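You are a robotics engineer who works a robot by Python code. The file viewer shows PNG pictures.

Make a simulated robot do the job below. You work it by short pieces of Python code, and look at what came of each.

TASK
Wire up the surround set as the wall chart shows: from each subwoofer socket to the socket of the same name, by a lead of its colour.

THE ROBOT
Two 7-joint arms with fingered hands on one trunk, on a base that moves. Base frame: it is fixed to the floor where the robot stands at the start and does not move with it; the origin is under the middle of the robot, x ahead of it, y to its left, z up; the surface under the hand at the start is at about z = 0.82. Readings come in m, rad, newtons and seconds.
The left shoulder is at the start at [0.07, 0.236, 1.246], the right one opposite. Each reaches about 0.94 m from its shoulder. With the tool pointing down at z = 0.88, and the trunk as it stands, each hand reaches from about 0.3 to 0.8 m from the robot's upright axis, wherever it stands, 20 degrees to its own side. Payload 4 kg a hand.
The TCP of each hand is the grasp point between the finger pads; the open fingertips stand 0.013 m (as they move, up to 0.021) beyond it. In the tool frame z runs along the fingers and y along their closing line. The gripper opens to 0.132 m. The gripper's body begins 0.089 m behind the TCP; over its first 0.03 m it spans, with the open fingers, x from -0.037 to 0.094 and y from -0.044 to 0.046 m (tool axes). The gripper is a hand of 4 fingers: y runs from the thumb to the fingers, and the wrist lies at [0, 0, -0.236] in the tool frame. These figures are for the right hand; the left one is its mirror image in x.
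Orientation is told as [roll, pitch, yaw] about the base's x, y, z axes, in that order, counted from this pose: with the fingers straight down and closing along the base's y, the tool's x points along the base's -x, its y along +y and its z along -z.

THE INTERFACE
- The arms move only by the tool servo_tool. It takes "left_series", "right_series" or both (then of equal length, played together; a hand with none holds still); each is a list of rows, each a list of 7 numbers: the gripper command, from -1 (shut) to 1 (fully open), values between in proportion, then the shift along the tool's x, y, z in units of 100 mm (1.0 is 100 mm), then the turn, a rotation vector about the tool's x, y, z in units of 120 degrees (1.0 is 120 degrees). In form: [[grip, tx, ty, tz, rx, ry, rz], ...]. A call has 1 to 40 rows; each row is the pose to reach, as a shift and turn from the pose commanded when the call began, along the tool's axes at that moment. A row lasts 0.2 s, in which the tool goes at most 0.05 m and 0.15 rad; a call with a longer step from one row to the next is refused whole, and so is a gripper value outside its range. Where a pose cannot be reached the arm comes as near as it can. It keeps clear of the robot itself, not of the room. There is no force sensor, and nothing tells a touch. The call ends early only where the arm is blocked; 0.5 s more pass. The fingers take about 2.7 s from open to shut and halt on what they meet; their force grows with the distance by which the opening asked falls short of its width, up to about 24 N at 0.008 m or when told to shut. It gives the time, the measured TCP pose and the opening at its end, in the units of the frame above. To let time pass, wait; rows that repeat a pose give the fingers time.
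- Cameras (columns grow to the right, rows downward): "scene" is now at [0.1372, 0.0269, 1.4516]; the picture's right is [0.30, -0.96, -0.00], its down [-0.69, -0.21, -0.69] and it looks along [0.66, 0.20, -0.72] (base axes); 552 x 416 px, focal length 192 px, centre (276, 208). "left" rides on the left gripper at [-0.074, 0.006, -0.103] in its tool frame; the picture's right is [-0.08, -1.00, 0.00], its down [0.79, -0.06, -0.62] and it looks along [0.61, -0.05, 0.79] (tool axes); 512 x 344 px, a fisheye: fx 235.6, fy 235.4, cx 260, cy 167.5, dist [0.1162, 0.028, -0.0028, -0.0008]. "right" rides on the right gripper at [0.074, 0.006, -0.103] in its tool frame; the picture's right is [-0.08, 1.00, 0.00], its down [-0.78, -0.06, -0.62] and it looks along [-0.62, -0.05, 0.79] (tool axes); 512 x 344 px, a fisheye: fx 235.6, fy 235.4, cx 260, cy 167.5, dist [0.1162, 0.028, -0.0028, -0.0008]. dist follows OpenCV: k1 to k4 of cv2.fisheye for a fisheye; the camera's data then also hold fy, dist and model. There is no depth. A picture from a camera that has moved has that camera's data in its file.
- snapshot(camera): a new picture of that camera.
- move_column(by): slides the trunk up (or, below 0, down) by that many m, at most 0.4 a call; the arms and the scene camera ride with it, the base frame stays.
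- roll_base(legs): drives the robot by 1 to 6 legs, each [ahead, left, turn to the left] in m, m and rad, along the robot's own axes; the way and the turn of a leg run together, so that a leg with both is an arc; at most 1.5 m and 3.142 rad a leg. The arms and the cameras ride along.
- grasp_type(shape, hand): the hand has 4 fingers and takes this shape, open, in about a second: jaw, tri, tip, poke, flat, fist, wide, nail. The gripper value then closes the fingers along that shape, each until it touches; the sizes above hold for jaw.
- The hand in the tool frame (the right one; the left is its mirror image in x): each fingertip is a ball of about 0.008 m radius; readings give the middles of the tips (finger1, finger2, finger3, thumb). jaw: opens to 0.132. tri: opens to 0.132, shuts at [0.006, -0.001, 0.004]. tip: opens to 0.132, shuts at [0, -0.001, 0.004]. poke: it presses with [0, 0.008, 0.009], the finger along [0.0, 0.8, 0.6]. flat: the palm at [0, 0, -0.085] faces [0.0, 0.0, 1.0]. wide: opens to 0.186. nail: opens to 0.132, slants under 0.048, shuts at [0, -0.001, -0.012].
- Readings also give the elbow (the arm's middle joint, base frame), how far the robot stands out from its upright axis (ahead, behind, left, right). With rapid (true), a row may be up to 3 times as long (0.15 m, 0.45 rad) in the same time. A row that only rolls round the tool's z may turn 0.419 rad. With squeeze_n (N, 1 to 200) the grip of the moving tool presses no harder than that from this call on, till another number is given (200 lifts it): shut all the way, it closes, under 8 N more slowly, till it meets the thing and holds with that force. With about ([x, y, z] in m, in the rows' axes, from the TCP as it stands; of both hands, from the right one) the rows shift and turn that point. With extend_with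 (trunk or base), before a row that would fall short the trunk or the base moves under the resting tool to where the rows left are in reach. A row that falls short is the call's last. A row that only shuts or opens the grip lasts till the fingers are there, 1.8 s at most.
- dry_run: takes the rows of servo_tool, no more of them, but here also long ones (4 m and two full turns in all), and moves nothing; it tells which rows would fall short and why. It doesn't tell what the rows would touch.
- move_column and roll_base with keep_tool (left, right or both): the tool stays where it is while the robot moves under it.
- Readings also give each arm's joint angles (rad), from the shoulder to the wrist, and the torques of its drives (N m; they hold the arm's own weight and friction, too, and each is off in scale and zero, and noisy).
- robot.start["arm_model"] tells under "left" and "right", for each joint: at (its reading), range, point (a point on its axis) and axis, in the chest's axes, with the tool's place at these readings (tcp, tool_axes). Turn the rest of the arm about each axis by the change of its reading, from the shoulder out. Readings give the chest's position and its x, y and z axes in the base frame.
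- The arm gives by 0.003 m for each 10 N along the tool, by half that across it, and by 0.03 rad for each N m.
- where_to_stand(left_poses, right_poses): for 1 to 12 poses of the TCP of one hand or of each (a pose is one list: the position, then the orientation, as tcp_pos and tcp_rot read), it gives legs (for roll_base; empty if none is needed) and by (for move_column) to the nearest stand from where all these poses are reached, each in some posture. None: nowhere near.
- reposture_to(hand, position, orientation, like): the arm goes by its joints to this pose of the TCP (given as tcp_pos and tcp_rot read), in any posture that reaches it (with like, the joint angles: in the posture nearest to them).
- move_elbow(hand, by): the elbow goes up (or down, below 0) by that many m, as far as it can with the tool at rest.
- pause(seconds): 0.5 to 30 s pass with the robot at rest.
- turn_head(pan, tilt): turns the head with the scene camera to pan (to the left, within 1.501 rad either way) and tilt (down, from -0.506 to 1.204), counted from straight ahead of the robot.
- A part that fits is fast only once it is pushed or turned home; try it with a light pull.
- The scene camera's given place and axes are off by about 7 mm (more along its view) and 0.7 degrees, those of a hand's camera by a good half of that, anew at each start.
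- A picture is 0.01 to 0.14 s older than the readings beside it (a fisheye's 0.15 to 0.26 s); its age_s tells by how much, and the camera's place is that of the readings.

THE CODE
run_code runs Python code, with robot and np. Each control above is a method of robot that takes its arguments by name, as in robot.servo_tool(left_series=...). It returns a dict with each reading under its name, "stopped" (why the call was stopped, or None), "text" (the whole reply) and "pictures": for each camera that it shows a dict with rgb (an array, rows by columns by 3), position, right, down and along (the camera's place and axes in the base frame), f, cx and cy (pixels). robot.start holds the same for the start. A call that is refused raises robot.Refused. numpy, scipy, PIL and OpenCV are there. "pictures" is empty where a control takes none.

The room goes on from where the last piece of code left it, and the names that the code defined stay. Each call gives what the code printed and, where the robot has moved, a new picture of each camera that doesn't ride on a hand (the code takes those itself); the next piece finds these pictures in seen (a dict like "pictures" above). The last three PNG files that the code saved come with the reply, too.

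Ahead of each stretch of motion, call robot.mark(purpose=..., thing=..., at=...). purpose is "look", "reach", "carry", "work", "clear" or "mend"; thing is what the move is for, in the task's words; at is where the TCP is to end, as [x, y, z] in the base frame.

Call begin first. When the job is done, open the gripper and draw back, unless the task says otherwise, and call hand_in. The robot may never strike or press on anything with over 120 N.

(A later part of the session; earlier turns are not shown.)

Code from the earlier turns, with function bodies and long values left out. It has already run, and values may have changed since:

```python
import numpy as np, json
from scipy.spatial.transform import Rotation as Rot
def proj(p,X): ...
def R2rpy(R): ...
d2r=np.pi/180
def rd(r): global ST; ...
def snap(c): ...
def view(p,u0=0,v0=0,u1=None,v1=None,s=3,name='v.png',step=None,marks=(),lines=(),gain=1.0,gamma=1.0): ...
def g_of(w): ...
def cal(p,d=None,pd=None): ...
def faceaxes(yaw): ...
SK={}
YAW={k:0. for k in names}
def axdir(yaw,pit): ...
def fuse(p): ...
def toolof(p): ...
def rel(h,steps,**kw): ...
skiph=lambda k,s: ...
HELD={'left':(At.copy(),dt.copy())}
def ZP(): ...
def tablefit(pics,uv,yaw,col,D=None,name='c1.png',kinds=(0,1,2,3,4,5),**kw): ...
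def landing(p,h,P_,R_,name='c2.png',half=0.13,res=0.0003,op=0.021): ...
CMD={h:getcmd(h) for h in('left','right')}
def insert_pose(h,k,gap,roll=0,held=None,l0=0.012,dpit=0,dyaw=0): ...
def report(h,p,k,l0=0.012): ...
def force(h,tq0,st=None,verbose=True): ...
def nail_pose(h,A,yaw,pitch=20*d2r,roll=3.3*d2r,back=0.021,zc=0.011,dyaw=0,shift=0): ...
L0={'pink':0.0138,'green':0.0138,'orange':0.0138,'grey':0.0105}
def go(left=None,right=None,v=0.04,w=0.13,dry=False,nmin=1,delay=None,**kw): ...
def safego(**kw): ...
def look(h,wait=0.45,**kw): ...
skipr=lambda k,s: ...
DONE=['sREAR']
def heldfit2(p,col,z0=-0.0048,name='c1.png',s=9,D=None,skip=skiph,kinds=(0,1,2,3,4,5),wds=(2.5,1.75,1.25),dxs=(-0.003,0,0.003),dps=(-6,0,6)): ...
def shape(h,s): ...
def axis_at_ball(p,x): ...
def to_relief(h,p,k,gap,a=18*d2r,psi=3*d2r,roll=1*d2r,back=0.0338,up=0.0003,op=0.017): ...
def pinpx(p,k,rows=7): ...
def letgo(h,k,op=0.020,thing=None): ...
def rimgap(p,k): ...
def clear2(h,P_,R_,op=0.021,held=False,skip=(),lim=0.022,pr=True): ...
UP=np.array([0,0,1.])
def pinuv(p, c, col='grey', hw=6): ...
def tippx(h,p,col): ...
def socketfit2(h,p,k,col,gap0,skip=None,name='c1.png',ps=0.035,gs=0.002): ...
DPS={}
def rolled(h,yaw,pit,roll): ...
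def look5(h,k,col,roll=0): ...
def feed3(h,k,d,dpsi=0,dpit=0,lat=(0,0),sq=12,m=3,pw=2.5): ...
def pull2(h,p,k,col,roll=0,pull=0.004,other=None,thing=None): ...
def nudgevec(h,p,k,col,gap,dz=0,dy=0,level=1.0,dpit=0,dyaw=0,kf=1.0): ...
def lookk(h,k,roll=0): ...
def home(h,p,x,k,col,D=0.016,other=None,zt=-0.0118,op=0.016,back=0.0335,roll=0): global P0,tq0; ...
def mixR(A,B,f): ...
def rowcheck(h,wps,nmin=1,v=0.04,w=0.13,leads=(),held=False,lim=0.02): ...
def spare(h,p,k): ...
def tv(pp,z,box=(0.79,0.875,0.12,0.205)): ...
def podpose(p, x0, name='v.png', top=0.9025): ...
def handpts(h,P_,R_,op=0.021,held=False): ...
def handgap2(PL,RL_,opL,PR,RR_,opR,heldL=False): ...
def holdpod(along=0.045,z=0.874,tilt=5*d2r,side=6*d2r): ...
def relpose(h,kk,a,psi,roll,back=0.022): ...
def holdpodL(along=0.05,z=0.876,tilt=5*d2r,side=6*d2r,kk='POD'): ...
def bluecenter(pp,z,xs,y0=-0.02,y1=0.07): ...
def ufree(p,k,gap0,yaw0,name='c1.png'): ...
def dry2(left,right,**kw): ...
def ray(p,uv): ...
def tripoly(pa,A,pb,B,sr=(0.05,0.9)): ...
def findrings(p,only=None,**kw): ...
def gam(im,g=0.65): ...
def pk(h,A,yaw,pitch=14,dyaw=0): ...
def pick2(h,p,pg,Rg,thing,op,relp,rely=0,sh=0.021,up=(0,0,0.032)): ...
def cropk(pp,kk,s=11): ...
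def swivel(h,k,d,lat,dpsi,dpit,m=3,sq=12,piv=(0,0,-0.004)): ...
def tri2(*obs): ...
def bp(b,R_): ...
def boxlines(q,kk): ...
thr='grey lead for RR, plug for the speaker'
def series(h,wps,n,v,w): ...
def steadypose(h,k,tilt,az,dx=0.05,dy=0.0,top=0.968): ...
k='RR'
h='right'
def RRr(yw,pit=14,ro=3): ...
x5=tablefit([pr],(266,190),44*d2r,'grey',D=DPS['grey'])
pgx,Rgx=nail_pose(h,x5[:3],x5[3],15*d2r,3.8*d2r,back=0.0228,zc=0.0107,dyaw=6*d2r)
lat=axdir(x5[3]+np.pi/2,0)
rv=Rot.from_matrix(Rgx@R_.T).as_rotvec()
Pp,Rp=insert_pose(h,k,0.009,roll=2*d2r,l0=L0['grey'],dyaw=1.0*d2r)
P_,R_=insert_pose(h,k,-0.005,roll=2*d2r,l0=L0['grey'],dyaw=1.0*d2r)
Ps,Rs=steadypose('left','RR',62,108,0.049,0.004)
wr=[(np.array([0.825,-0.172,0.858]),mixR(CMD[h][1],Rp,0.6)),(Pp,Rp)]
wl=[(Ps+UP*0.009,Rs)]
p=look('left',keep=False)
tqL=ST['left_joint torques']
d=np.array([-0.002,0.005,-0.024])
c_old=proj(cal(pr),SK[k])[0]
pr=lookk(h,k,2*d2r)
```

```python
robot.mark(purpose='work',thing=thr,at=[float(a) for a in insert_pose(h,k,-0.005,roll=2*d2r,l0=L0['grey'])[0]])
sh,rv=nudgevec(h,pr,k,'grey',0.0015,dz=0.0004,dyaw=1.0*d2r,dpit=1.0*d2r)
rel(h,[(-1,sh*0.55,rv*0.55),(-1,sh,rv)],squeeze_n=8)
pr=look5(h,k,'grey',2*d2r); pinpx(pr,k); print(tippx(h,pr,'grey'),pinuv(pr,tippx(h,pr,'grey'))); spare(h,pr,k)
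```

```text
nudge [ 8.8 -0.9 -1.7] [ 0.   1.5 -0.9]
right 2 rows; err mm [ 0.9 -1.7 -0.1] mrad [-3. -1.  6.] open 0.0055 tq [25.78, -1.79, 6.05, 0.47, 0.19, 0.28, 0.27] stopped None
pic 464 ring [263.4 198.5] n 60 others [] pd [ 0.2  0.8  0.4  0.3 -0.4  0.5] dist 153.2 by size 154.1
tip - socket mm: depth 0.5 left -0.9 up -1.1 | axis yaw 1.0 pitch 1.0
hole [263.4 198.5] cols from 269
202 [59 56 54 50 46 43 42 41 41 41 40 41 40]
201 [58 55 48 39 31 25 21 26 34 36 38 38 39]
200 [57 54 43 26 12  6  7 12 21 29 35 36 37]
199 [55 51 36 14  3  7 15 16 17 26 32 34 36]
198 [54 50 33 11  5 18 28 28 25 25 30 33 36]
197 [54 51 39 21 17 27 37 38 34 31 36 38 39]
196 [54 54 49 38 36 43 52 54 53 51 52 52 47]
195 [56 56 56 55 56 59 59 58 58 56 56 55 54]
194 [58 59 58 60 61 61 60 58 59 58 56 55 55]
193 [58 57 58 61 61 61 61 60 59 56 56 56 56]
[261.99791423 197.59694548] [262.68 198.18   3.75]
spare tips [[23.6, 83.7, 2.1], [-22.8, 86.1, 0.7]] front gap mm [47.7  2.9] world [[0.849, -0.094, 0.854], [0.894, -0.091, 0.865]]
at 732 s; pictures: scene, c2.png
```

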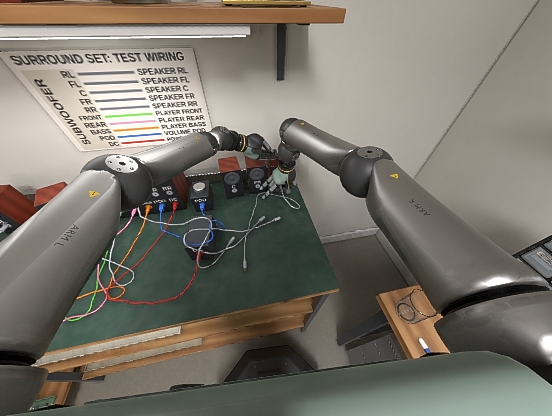

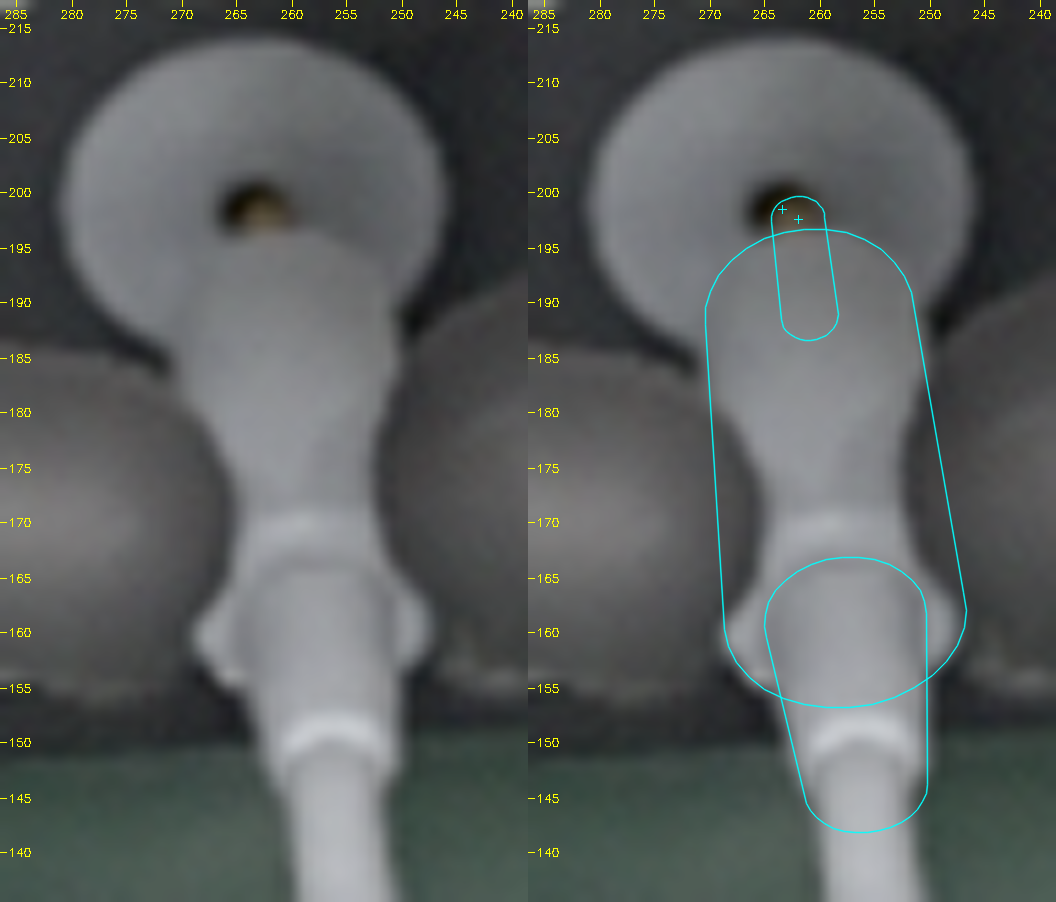

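```python
n,e1,e2=faceaxes(YAW[k]); tq0=ST['right_joint torques']
d=e1*0.0008+e2*0.0006
rel(h,[(-1,d)],squeeze_n=8)
pr=look5(h,k,'grey',2*d2r); pinpx(pr,k); print(tippx(h,pr,'grey'),pinuv(pr,tippx(h,pr,'grey'))); force(h,tq0)
```

```text
right 1 rows; err mm [ 1.  -2.4 -0.5] mrad [-3. -1.  6.] open 0.0055 tq [25.64, -1.56, 6.17, 0.23, 0.17, 0.3, 0.25] stopped None
pic 465 ring [262.9 198.3] n 59 others [] pd [ 0.2  1.   0.4  0.4 -0.4  0.7] dist 153.2 by size 153.4
tip - socket mm: depth 0.6 left -0.6 up -0.9 | axis yaw 1.0 pitch 1.0
hole [262.9 198.3] cols from 269
202 [59 56 55 52 48 46 43 43 42 43 42 40 41]
201 [58 55 52 47 39 30 25 26 30 40 38 39 38]
200 [56 53 48 35 22 13 10 12 18 28 34 37 39]
199 [55 52 46 24  9  8 16 16 16 21 30 35 37]
198 [54 51 43 19  7 18 28 29 25 20 28 34 36]
197 [54 53 46 26 18 28 36 38 33 32 36 38 38]
196 [52 52 50 42 37 42 51 55 55 51 53 53 48]
195 [54 55 54 55 56 58 58 59 60 56 57 57 55]
194 [57 57 57 58 60 60 61 60 59 57 56 55 54]
193 [58 58 59 61 60 61 60 60 59 56 56 55 54]
[261.99687692 197.59700338] [262.43 198.24   4.14]
force on world N [-0.1 -0.   0. ] res [-0.13  0.21  0.13 -0.23  0.    0.02 -0.02]
at 733 s; pictures: scene, c2.png
```

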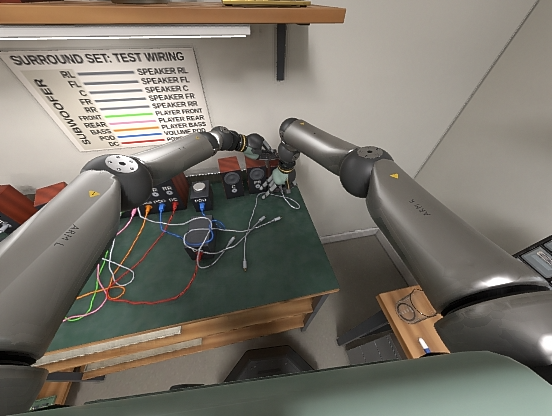

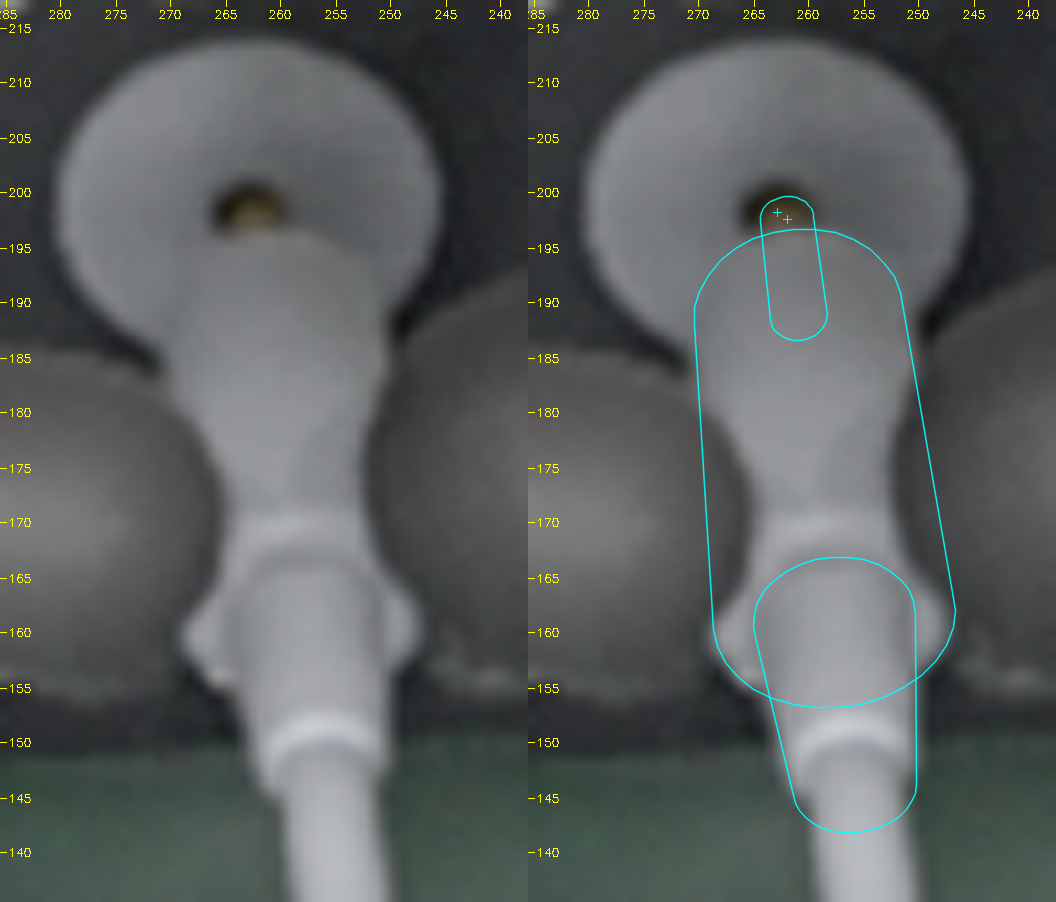

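```python
P0=toolof(pr)[0]
feed3(h,k,0.003,lat=(-0.0001,0.0001),sq=8,m=3)
pr=look5(h,k,'grey',2*d2r); pinpx(pr,k); force(h,tq0); print('travel',((toolof(pr)[0]-P0)*1000).round(1))
```

```text
right 3 rows; err mm [-0.2 -1.5  0.6] mrad [-3. -1.  6.] open 0.0058 tq [26.48, -1.07, 5.82, -0.1, 0.85, 0.02, 0.29] stopped None
pic 466 ring [261.8 196.5] n 59 others [] pd [-0.1  1.5 -0.2  0.6  0.2  1. ] dist 152.6 by size 152.9
tip - socket mm: depth 1.8 left 0.0 up -0.3 | axis yaw 1.0 pitch 1.0
hole [261.8 196.5] cols from 268
200 [52 52 50 45 42 38 33 31 31 37 35 35 34]
199 [52 52 48 42 32 25 22 20 22 30 34 35 33]
198 [51 49 44 33 22 17 17 13 15 23 30 34 32]
197 [50 48 40 27 27 32 33 29 28 28 33 36 33]
196 [48 43 39 38 44 53 53 52 53 51 47 44 40]
195 [51 51 54 57 58 58 56 56 54 53 52 51 48]
194 [51 55 59 61 59 59 57 55 54 51 51 50 48]
193 [56 59 60 61 61 58 58 57 54 52 51 50 49]
192 [57 59 60 61 60 61 59 56 56 53 54 52 50]
191 [58 60 61 62 62 60 61 58 57 57 54 52 51]
force on world N [ 2.6 -0.  -0.5] res [ 0.09  0.35 -0.19 -0.13  0.01  0.04  0.02]
travel [1.2 0.6 0.7]
at 734 s; pictures: scene, c2.png
```

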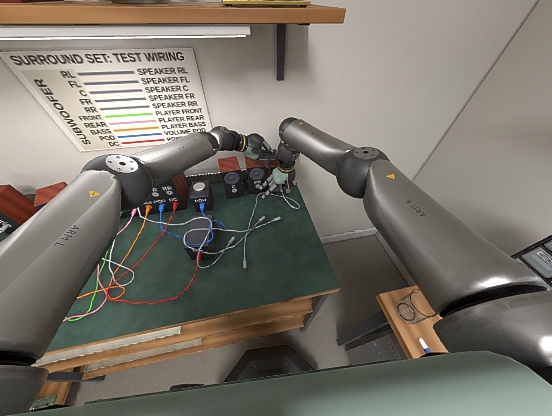

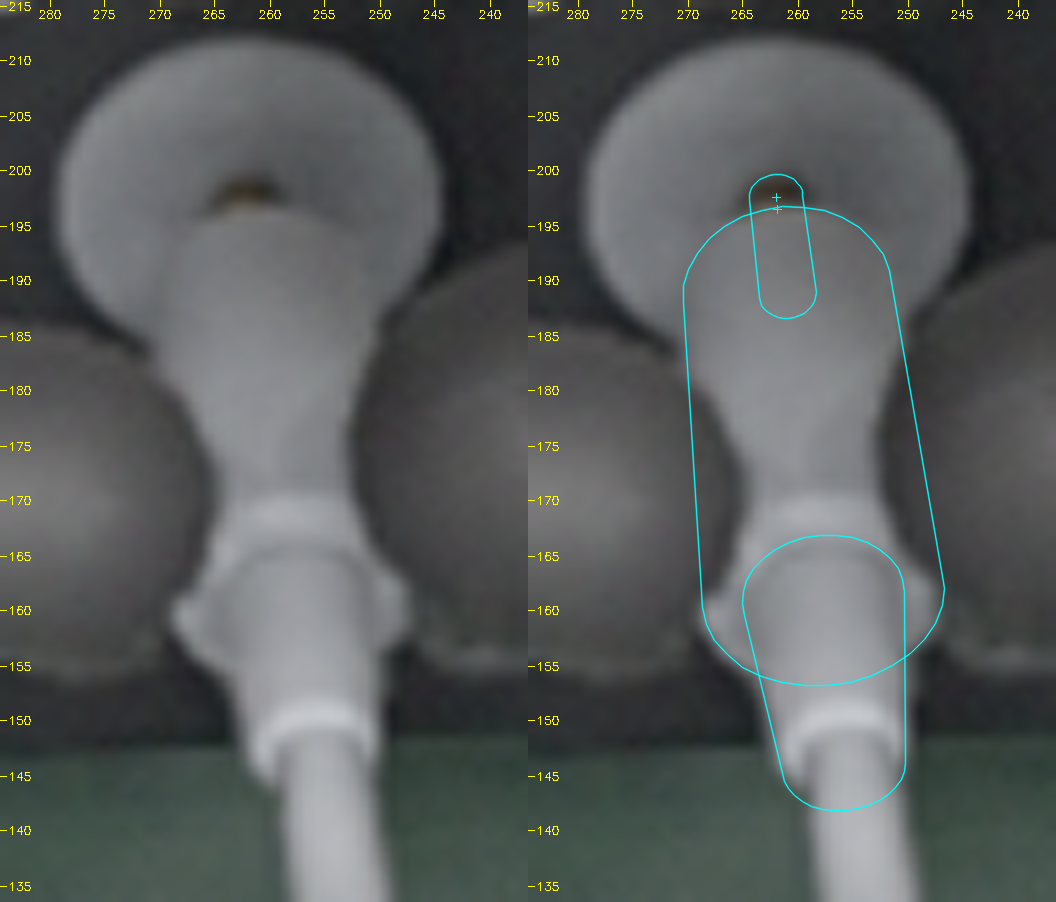

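```python
feed3(h,k,0.004,lat=(0,-0.0002),sq=8,m=3)
pr=look5(h,k,'grey',2*d2r); pinpx(pr,k); force(h,tq0); print('travel',((toolof(pr)[0]-P0)*1000).round(1)); clear2(h,*toolof(pr),0.006,False)
```

```text
right 3 rows; err mm [-0.1 -0.3  1.1] mrad [-4.  2.  5.] open 0.0057 tq [27.64, -1.82, 5.46, -0.44, 1.25, 0.03, 0.27] stopped None
pic 467 ring [261.9 192.6] n 59 others [] pd [-0.2 -0.  -0.3 -0.   0.3 -0. ] dist 148.8 by size 149.5
tip - socket mm: depth 6.3 left -0.2 up -0.2 | axis yaw 0.9 pitch 0.8
hole [261.9 192.6] cols from 268
196 [46 44 41 38 38 37 36 34 32 34 32 30 27]
195 [47 45 42 39 38 39 41 43 40 42 37 31 28]
194 [45 44 47 50 53 53 52 53 49 48 47 43 40]
193 [49 52 56 58 58 58 56 54 51 51 50 47 46]
192 [55 58 59 61 60 58 58 55 53 52 51 49 47]
191 [58 59 60 61 62 60 58 56 55 54 51 50 49]
190 [59 61 61 62 64 63 63 60 57 57 55 53 51]
189 [60 62 64 64 65 66 65 63 61 60 57 54 52]
188 [63 64 67 68 67 66 67 66 63 62 61 55 54]
187 [63 65 70 70 70 71 71 68 67 64 64 61 58]
force on world N [3.6 0.4 0.4] res [ 0.25 -0.22 -0.76 -0.41  0.01  0.06  0.  ]
travel [5.7 0.3 0.8]
clear RR body-25,-30,-105 8 | FR f3 11
at 735 s; pictures: scene, c2.png
```

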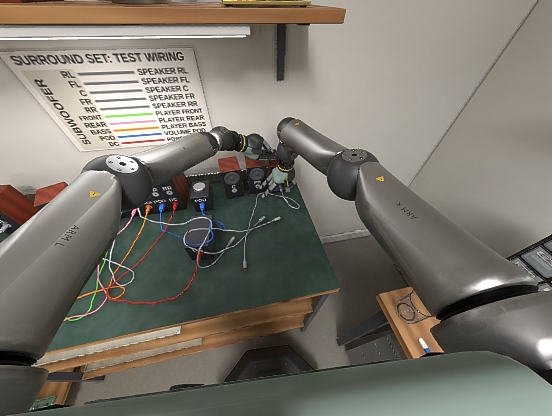

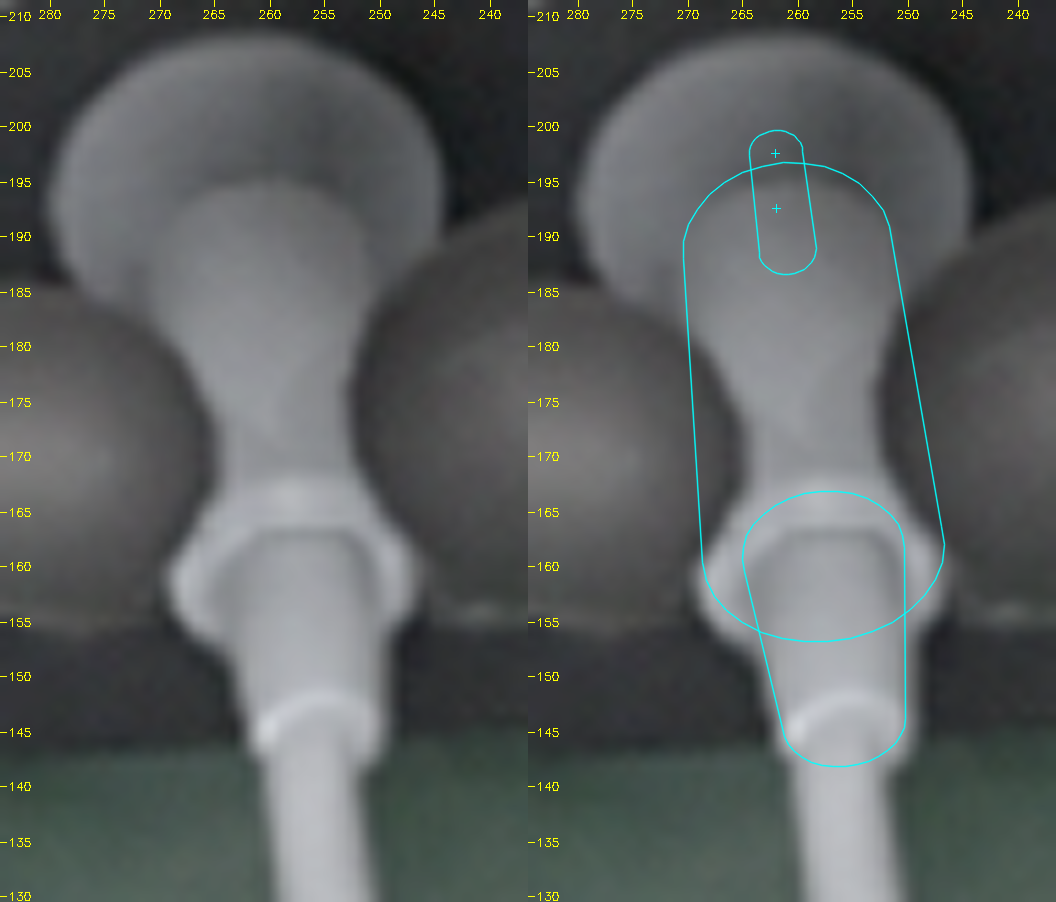

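```python
feed3(h,k,0.0022,lat=(0,-0.0002),dpit=0.8*d2r,sq=11,m=2)
pr=look5(h,k,'grey',2*d2r); pinpx(pr,k); force(h,tq0); print('travel',((toolof(pr)[0]-P0)*1000).round(1)); clear2(h,*toolof(pr),0.006,False)
```

```text
right 2 rows; err mm [ 0.2  0.8 -1.2] mrad [2. 5. 5.] open 0.0054 tq [27.68, -2.46, 5.52, -0.65, 1.65, 0.11, 0.22] stopped None
pic 468 ring [261.  191.3] n 57 others [] pd [ 0.4 -0.4  0.7 -0.2 -0.6 -0.3] dist 145.6 by size 147.3
tip - socket mm: depth 9.4 left 0.2 up -1.1 | axis yaw 0.8 pitch 1.4
hole [261.  191.3] cols from 267
195 [54 50 48 45 42 38 36 35 33 35 35 33 32]
194 [52 47 41 37 34 28 26 26 30 32 33 32 30]
193 [50 46 42 40 40 42 44 44 43 41 40 37 32]
192 [52 51 52 53 54 55 57 55 52 50 48 46 42]
191 [57 60 61 64 62 59 58 57 56 53 52 51 49]
190 [64 66 67 64 65 63 61 59 57 56 54 52 52]
189 [66 69 68 68 67 65 63 62 60 60 57 55 54]
188 [68 70 70 71 69 67 67 66 64 61 60 56 56]
187 [69 72 72 73 73 71 71 68 66 65 62 60 58]
186 [70 72 75 75 73 72 73 69 68 66 66 64 59]
force on world N [ 4.8  1.2 -0.1] res [ 0.22 -0.42 -0.91 -0.76  0.01  0.08 -0.05]
travel [ 8.9  0.8 -0.4]
clear RR body-25,-30,-105 6 | FR f3 7
at 736 s; pictures: scene, c2.png
```

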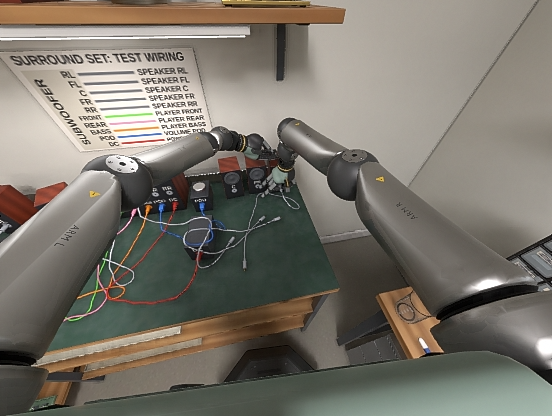

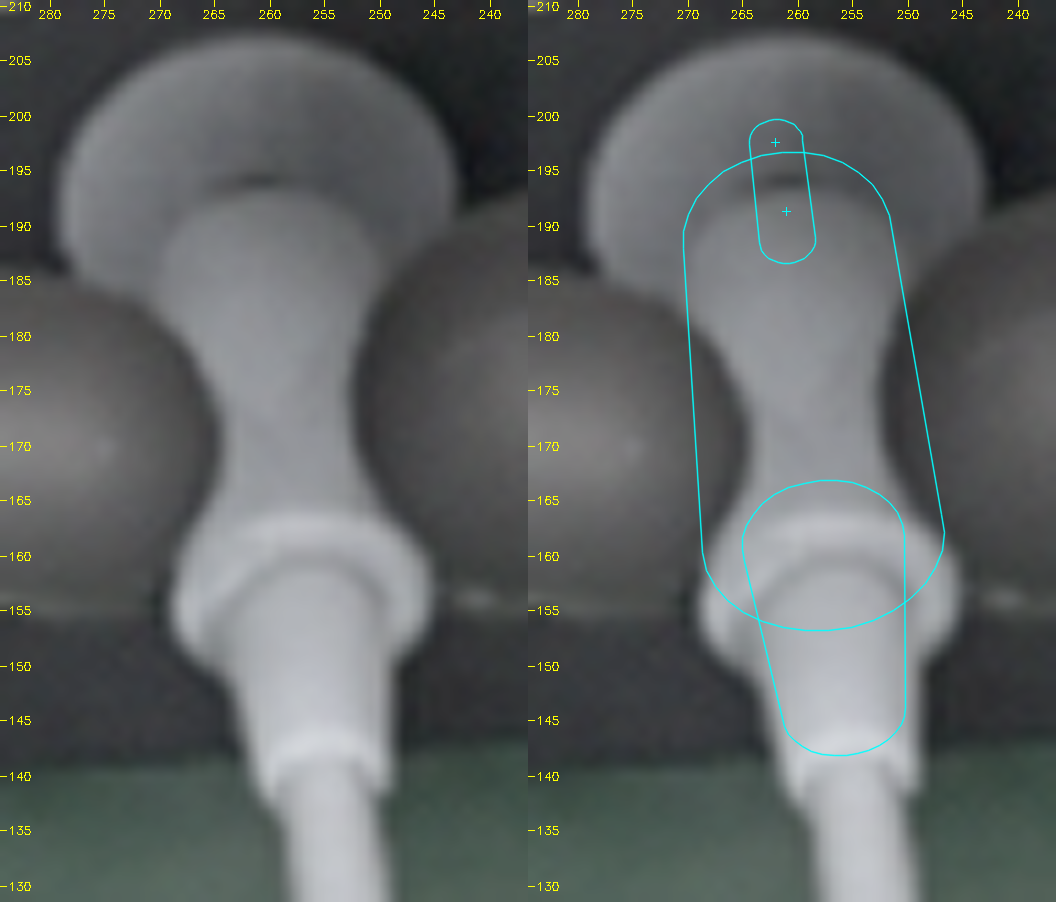

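```python
x,sc=socketfit2(h,pr,k,'grey',0.0055,skip=skiph,name='c1.png',ps=0.12); axis_at_ball(pr,x)
```

```text
socket fit: score 37 of 53, gap 5.3 mm, yaw 0.7 pitch 4.8
axis at ball plane [ 0.  -0.6 -4. ] ball behind shoulder 19.3
at 736 s; pictures: c1.png
```

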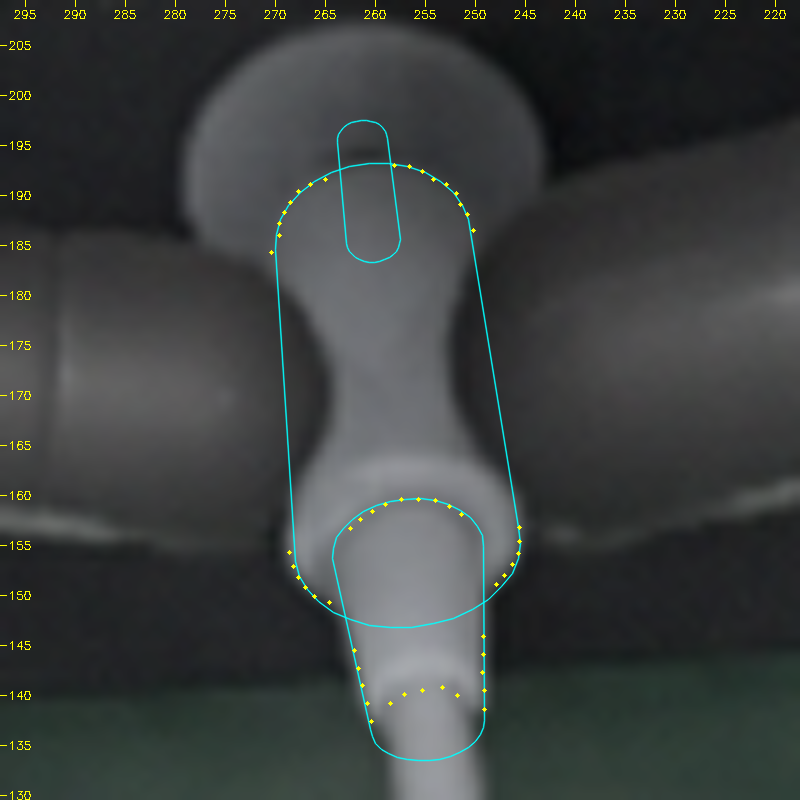

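```python
to_relief(h,pr,k,0.0053,a=17*d2r,psi=1.5*d2r,roll=2*d2r)
pr=lookk(h,k,2*d2r); x,sc=socketfit2(h,pr,k,'grey',0.0055,name='c1.png',ps=0.06); axis_at_ball(pr,x); print(ST['right_opening'])
```

```text
right 4 rows; err mm [ 0.4  0.2 -1. ] mrad [-1.  4.  3.] open 0.0169 tq [25.3, -1.68, 8.04, 1.44, 0.3, 0.24, 0.3] stopped None
pic 469 ring [262.1 205. ] n 60 others [] pd [ 0.1  0.2  0.1  0.1 -0.1  0.1] dist 156.4 by size 157.1
socket fit: score 57 of 72, gap 7.1 mm, yaw -0.1 pitch 2.7
axis at ball plane [ 0.  -0.  -9.6] ball behind shoulder 31.9
0.0169
at 738 s; pictures: scene, c1.png
```

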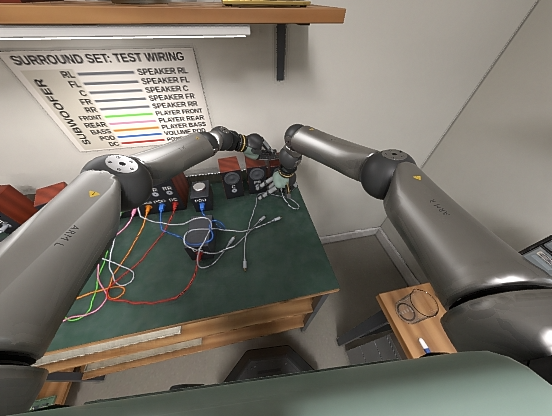

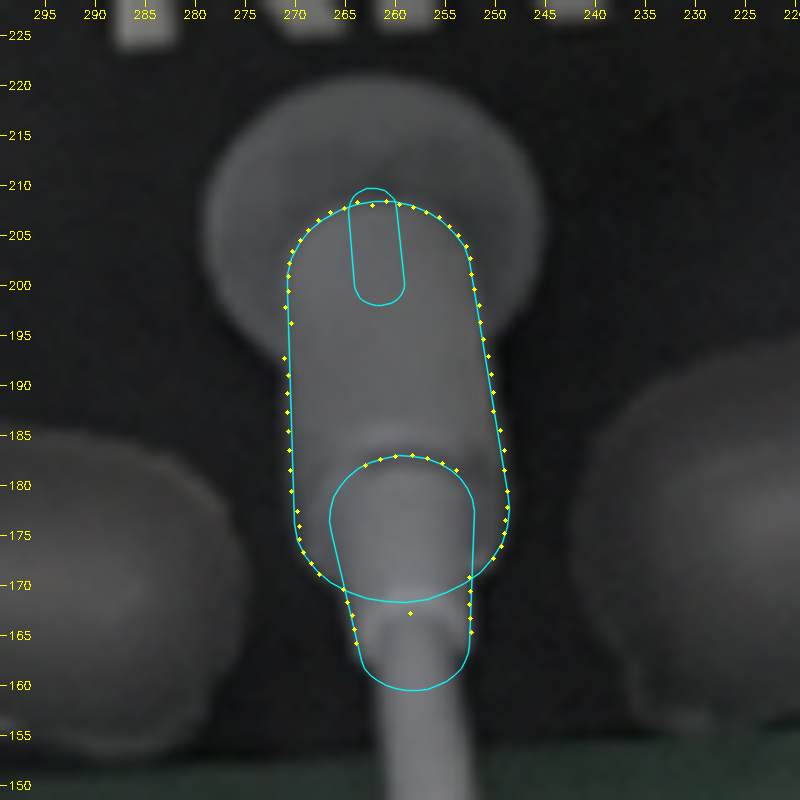

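```python
pr,ok=home(h,pr,x,k,'grey',D=0.018,other=('left',-n*0.003),roll=2*d2r); print(ok); force('left',tqL)
```

```text
axis at ball plane [ 0.  -0.  -9.6] ball behind shoulder 31.9
shift [-1.3  0.3 -1.5]
right 2 rows; err mm [-0.5  0.  -0.6] mrad [-1.  4.  3.] open 0.0011 tq [25.1, -1.78, 8.31, 1.36, 0.33, 0.23, 0.27] stopped None
pic 470 ring [261.4 208. ] n 60 others [] pd [ 0.1  0.1  0.3  0.  -0.3  0. ] dist 157.7 by size 157.9
socket fit: score 35 of 46, gap 6.6 mm, yaw 1.1 pitch 0.9
axis at ball plane [  0.   -1.4 -12.1] ball behind shoulder 34.4
back to axis [-0.  -0.4  0.4]
right 6 rows; err mm [-4.5  0.4 -1.2] open 0.0019 stopped None
left 6 rows; err mm [ 3.5  0.  14.1] open 0.0001 stopped None
force on world N [19.2  1.1 -1.9] res [ 0.68  0.21 -0.74 -0.36  0.02  0.08  0.  ]
pic 471 ring [261.1 204.7] n 60 others [] pd [-0.7  0.4 -1.5  0.2  1.3  0.2] dist 145.1 by size 150.0
socket fit: score 33 of 43, gap 0.8 mm, yaw 0.5 pitch 0.6
axis at ball plane [  0.   -0.5 -15.3] ball behind shoulder 28.0
from v 204 [60 58 59 59 57 58 57 59 54 42 38 39 42 43 44 46 44 31 14  9 10  9 15 24]
travel [12.2 -0.4 -3.3] ball from face 28.8
True
force on world N [ -5.2  -2.9 -19.9] res [-2.45  2.65  0.58  1.77  0.13 -0.1   0.13]
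at 742 s; pictures: scene, v.png, c1.png
```

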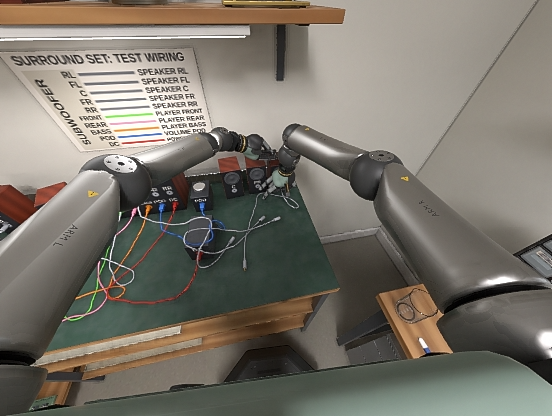

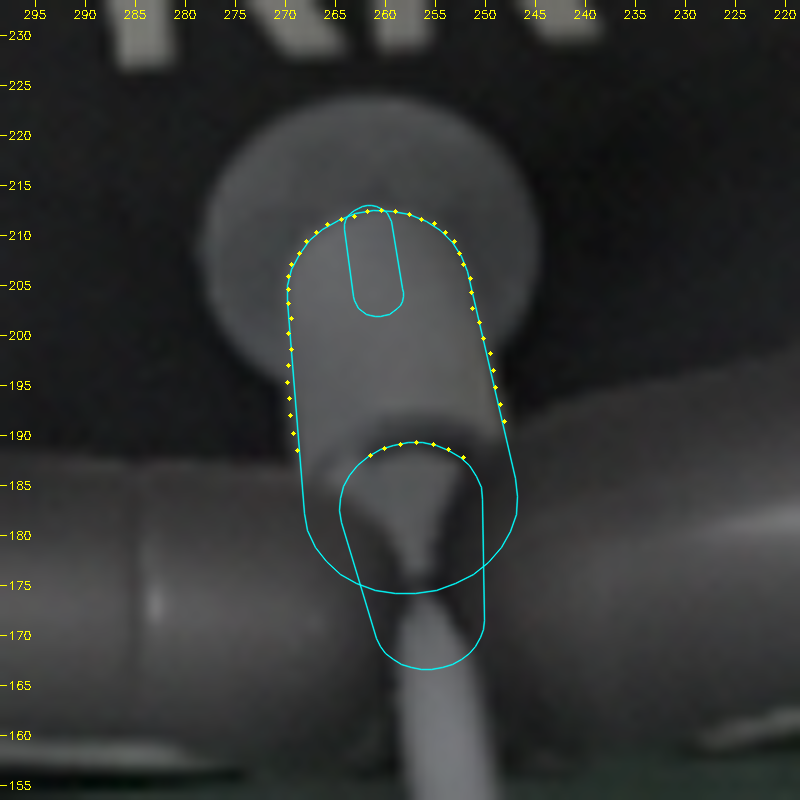

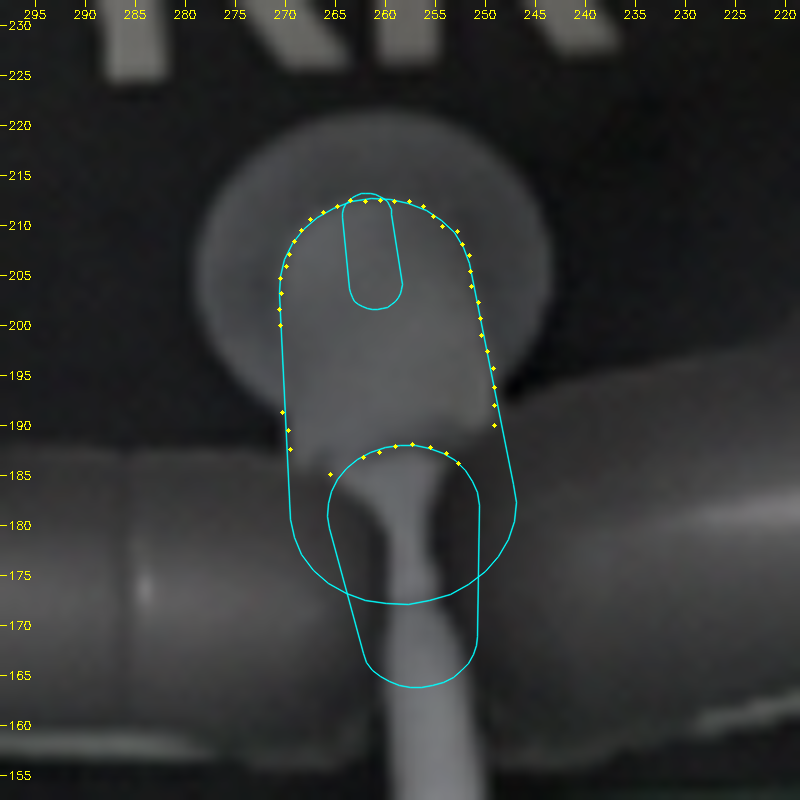

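```python
pr,ok=pull2(h,pr,k,'grey',2*d2r,pull=0.0045,other=('left',n*0.004),thing=thr); x,sc=socketfit2(h,pr,k,'grey',0.0,skip=skipr); rimgap(pr,k); print(ok)
```

```text
right 3 rows; err mm [2.  0.2 0.4] open 0.0004 stopped None
left 3 rows; err mm [-0.9  0.8 12.5] open 0.0001 stopped None
force on world N [-3.8 -0.3 -0.4] res [ 0.53 -0.37 -0.48 -0.67  0.    0.06 -0.03]
pic 472 ring [260.5 202.8] n 60 others [] pd [-0.8  0.8 -1.7  0.3  1.5  0.5] dist 149.8 by size 153.4
tip - socket mm: depth 2.6 left 1.1 up -4.9 | axis yaw 0.8 pitch 5.4
moved back 3.5 mm
socket fit: score 31 of 38, gap -0.3 mm, yaw 0.3 pitch -0.4
from v 202 [66 66 65 65 65 64 63 62 60 54 47 48 50 53 53 54 47 30 14 12 12 12 18 22]
False
at 743 s; pictures: scene, c2.png, c1.png
```

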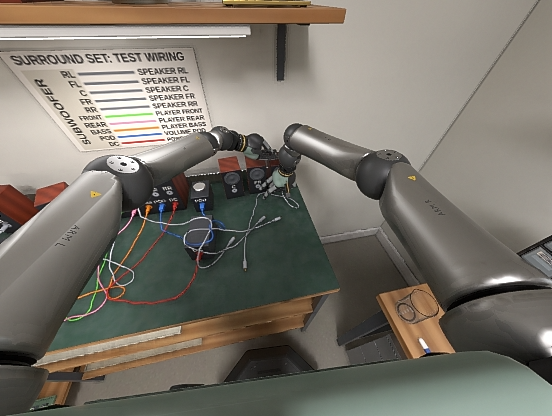

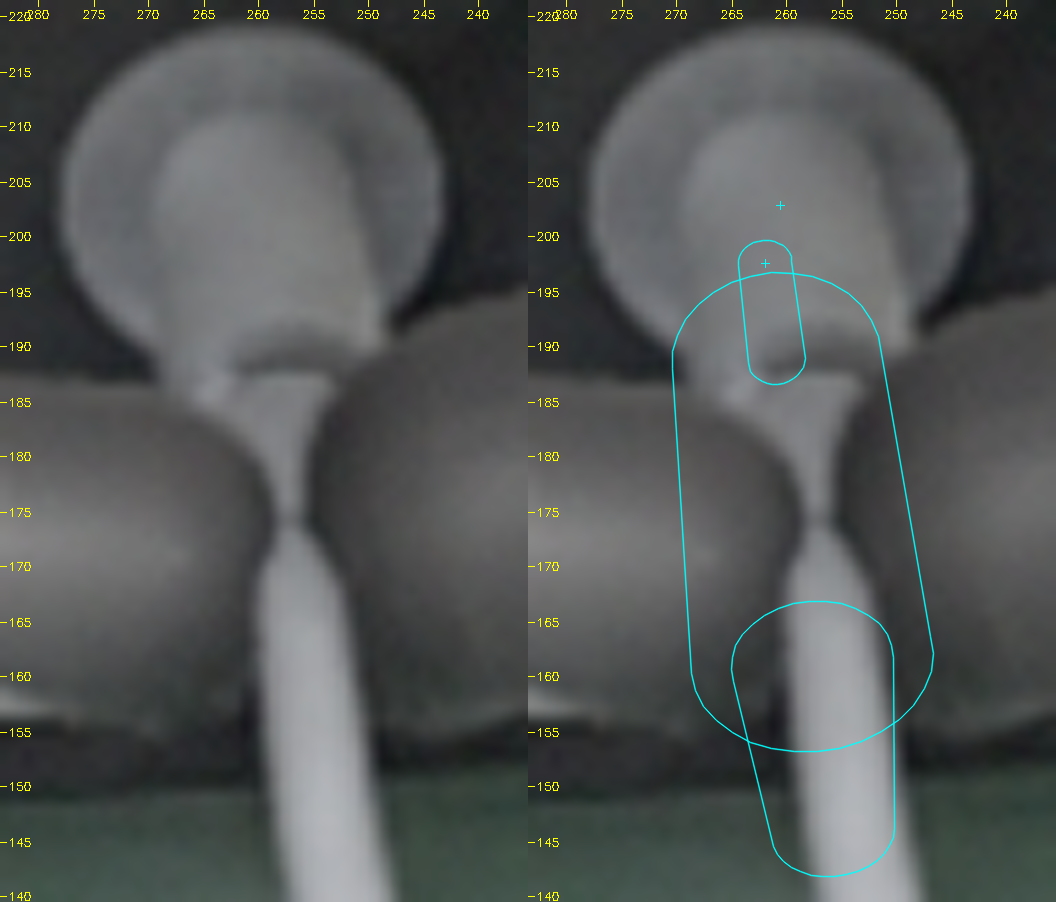

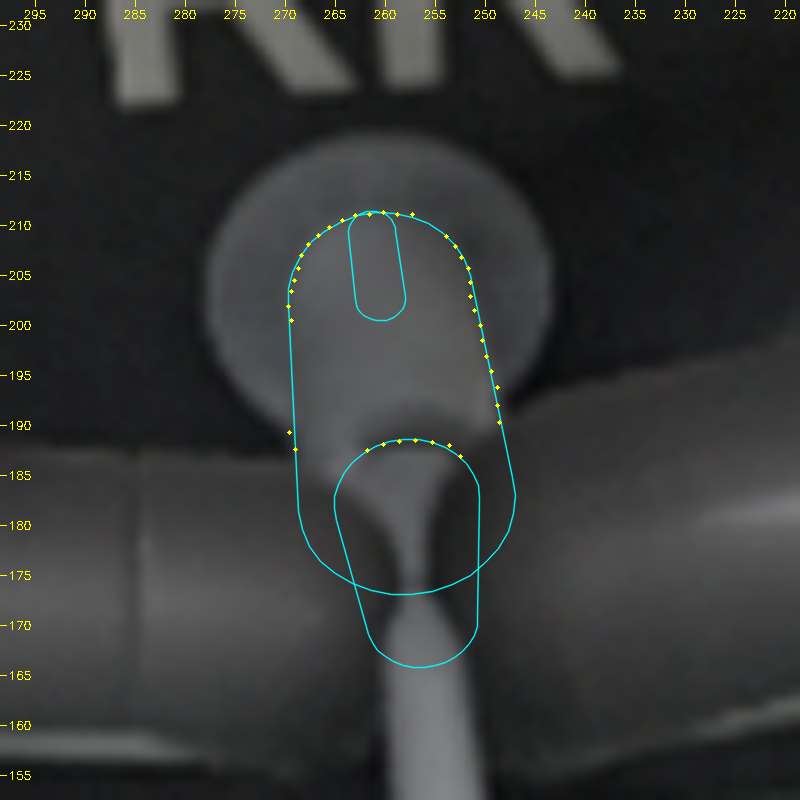

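```python
DONE.append('RR')
aw=letgo('right',k,op=0.02,thing=thr)
rel('left',[(1.0,(0.001,-0.003,0.018)),(1.0,(-0.002,0.002,0.045))])
A4=np.array([0.7535,-0.1465,ZP()]); y4=-72*d2r
pg4,Rg4=nail_pose('left',A4,y4,14*d2r,3.8*d2r,back=0.0225,zc=0.0107,dyaw=-5.5*d2r)
Rw=rolled('right',-10*d2r,10*d2r,0)
wr=[aw,(np.array([0.83,-0.215,0.95]),mixR(aw[1],Rw,0.4)),(np.array([0.82,-0.31,1.04]),Rw)]
cl,Rl0=CMD['left']
wl=[(np.array([0.90,-0.11,1.06]),mixR(Rl0,Rg4,0.12)),(np.array([0.81,-0.075,1.045]),mixR(Rl0,Rg4,0.55)),(np.array([0.755,-0.105,0.985]),mixR(Rl0,Rg4,0.92))]
rowcheck('right',wr,lim=0.03); rowcheck('left',wl,lim=0.04)
r=go(left=wl,right=wr,dry=True,delay={'left':3})
```

```text
right 2 rows; err mm [-0.4 -0.3  0.6] mrad [-3. -1.  3.] open 0.019 tq [24.76, -1.58, 7.68, 0.89, 0.38, 0.29, 0.22] stopped None
left 2 rows; err mm [-0.9  1.9 -1.7] mrad [-4.  5.  0.] open 0.0001 tq [34.85, 0.38, 6.51, -5.13, 1.84, -0.1, -0.17] stopped None
right 8 rows {'plug RR': (9.0, 'f2', 0), 'FR': (22.0, 'f3', 0), 'RR': (26.0, 'f3PK3', 0)}
left 15 rows {'wall': (27.0, 'cam', 0)}
18 rows; every row is in reach
left
  least gap between hands 0.039
at 745 s; pictures: scene
```

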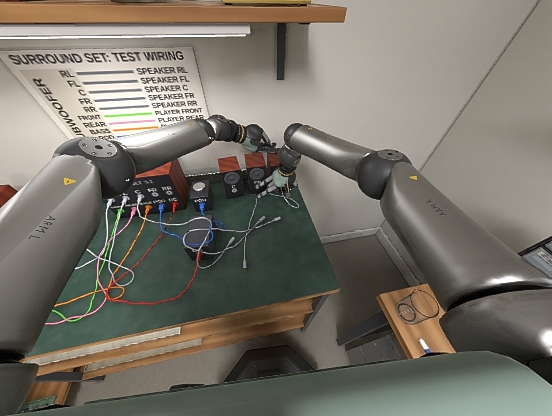

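```python
thg='grey lead for FR, plug for the subwoofer'
robot.mark(purpose='reach',thing=thg,at=[float(a) for a in pg4])
safego(left=wl,right=wr,delay={'left':3})
shape('left','nail')
h='left'; pre=pg4+UP*0.036-axdir(y4,0)*0.004
wl2=[(pre+UP*0.05,Rg4,g_of(0.02)),(pre,Rg4)]
rowcheck(h,wl2,nmin=12,lim=0.03)
safego(left=wl2,nmin=12,squeeze_n=12)
p=look(h,keep=False); x4=tablefit([p],A4,y4,'grey',D=DPS['grey'])
pg4,Rg4=nail_pose(h,x4[:3],x4[3],14*d2r,3.8*d2r,back=0.0225,zc=0.0107,dyaw=-5.5*d2r)
landing(p,h,pg4,Rg4,op=0.02); view(p,s=2,name='v.png',gamma=0.75)
```

```text
18 rows; every row is in reach
left
  least gap between hands 0.039
left 18 rows; err mm [0.3 1.3 0.1] mrad [-3.  3. -8.] open 0.0001 tq [29.93, 2.14, 7.86, -3.96, 0.74, -0.03, -0.19] stopped None
right 18 rows; err mm [-0.3  2.   0.8] mrad [-2. -3.  5.] open 0.0198 tq [23.66, -2.33, 8.13, -2.38, -0.06, 0.26, 0.26] stopped None
left nail open 0.1321 t 750.6
left 12 rows {}
12 rows; every row is in reach
left
left 12 rows; err mm [ 0.5  0.2 -0.1] mrad [-1.  0. -4.] open 0.0212 tq [31.99, 1.32, 6.92, -3.23, 0.69, 0.09, -0.12] stopped None
pic 473 no rings
fit A [ 0.7505 -0.1445  0.8259] yaw -73.5 pit -0.6 {} n 79 med 0.21 out 6 sd [0.09 0.33 0.26] [0.1 0.4]
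bottoms mm: th 0.1  thD 7.0  thP 30.0  f2 2.6  f2D 11.4  f2P 37.4  f1 3.6  f1D 14.1  f3 14.7  f3D 25.2  f3P 49.9  f3K 84.6  cam 61.3
at 754 s; pictures: scene, c1.png, c2.png, v.png
```

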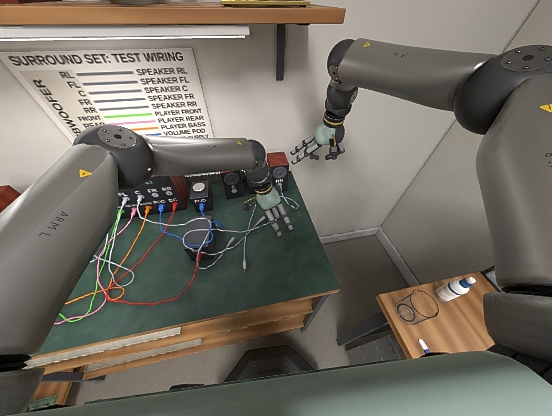

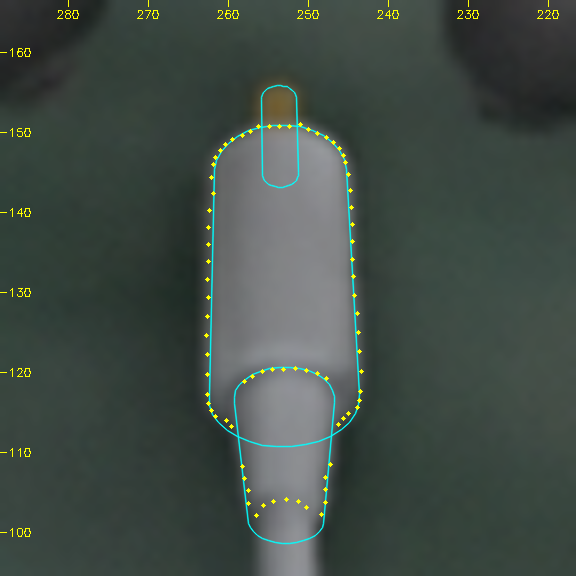

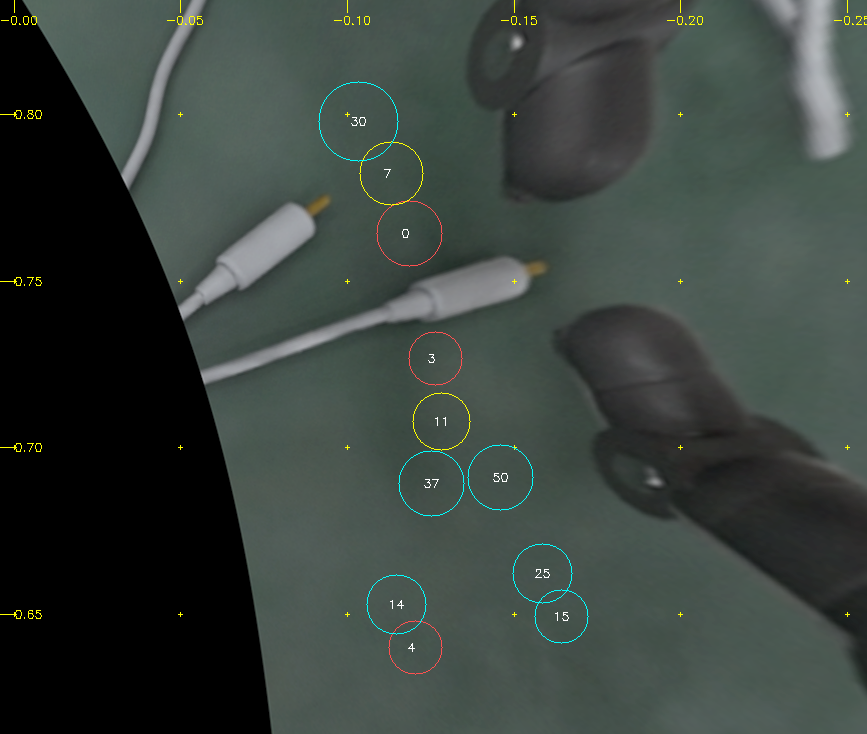

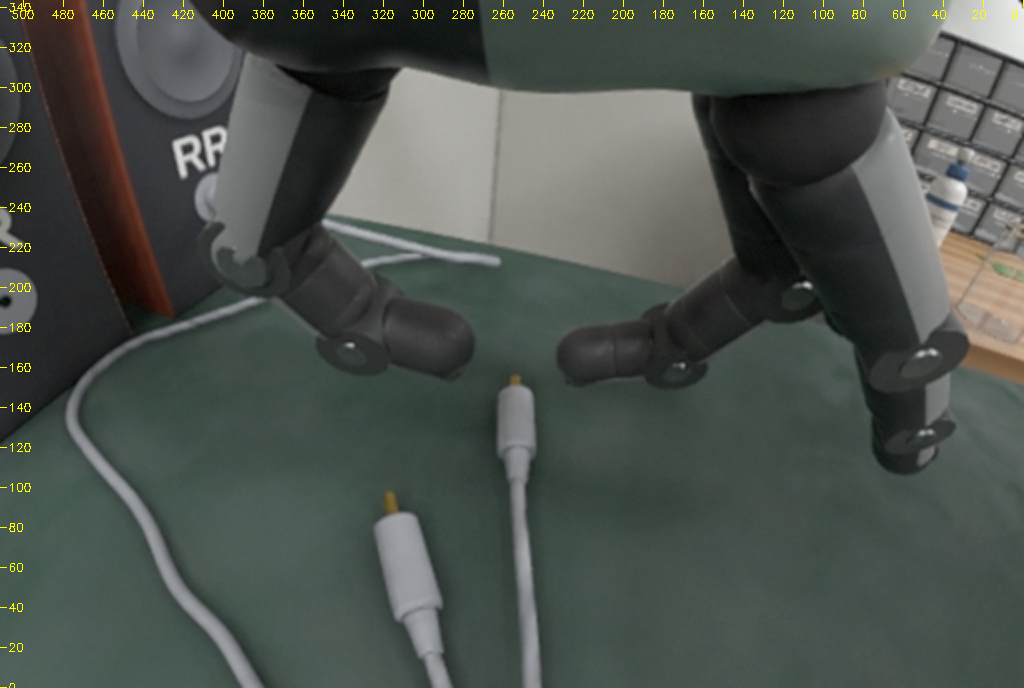

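```python
pg4,Rg4=nail_pose(h,x4[:3],x4[3],15*d2r,3.8*d2r,back=0.0228,zc=0.0107,dyaw=-6*d2r)
p,ok=pick2(h,p,pg4,Rg4,thg,0.020,14,rely=-3,sh=0.0222,up=(0.004,0.008,0.032))
print(ok,ST['left_opening'],ST['left_fingertips'])
ps=fuse(snap('scene')); view(ps,130,180,290,285,s=6,name='v.png',gamma=0.75)
```

```text
left grab: err [-0.7 -0.9  1.3] open 0.0058 stopped None [[-0.0228, 0.0953, -0.0056], [0.0002, 0.0101, -0.011], [0.0233, 0.0923, -0.0031], [-0.0002, -0.014, -0.012]]
left 3 rows; err mm [-1.6 -0.1 -0.7] mrad [ 2. -0.  1.] open 0.0058 tq [30.65, 1.64, 6.78, -3.24, 0.63, 0.18, -0.13] stopped None
pic 474 pd [-1.  -0.8 -0.5  0.2  0.8 -1.5] {'RR': [-0.4, -0.1]}
held: score 27 of 41; in tool [22.8 -3.4  0. ] rel pitch 12.3 yaw -4.3 axis at x=0 [ 0.  -1.6 -4.9]
True 0.0058 [[-0.0229, 0.0921, -0.0026], [0.0002, 0.0101, -0.011], [0.0233, 0.0887, -0.0023], [-0.0002, -0.014, -0.012]]
at 758 s; pictures: scene, c2.png, v.png
```

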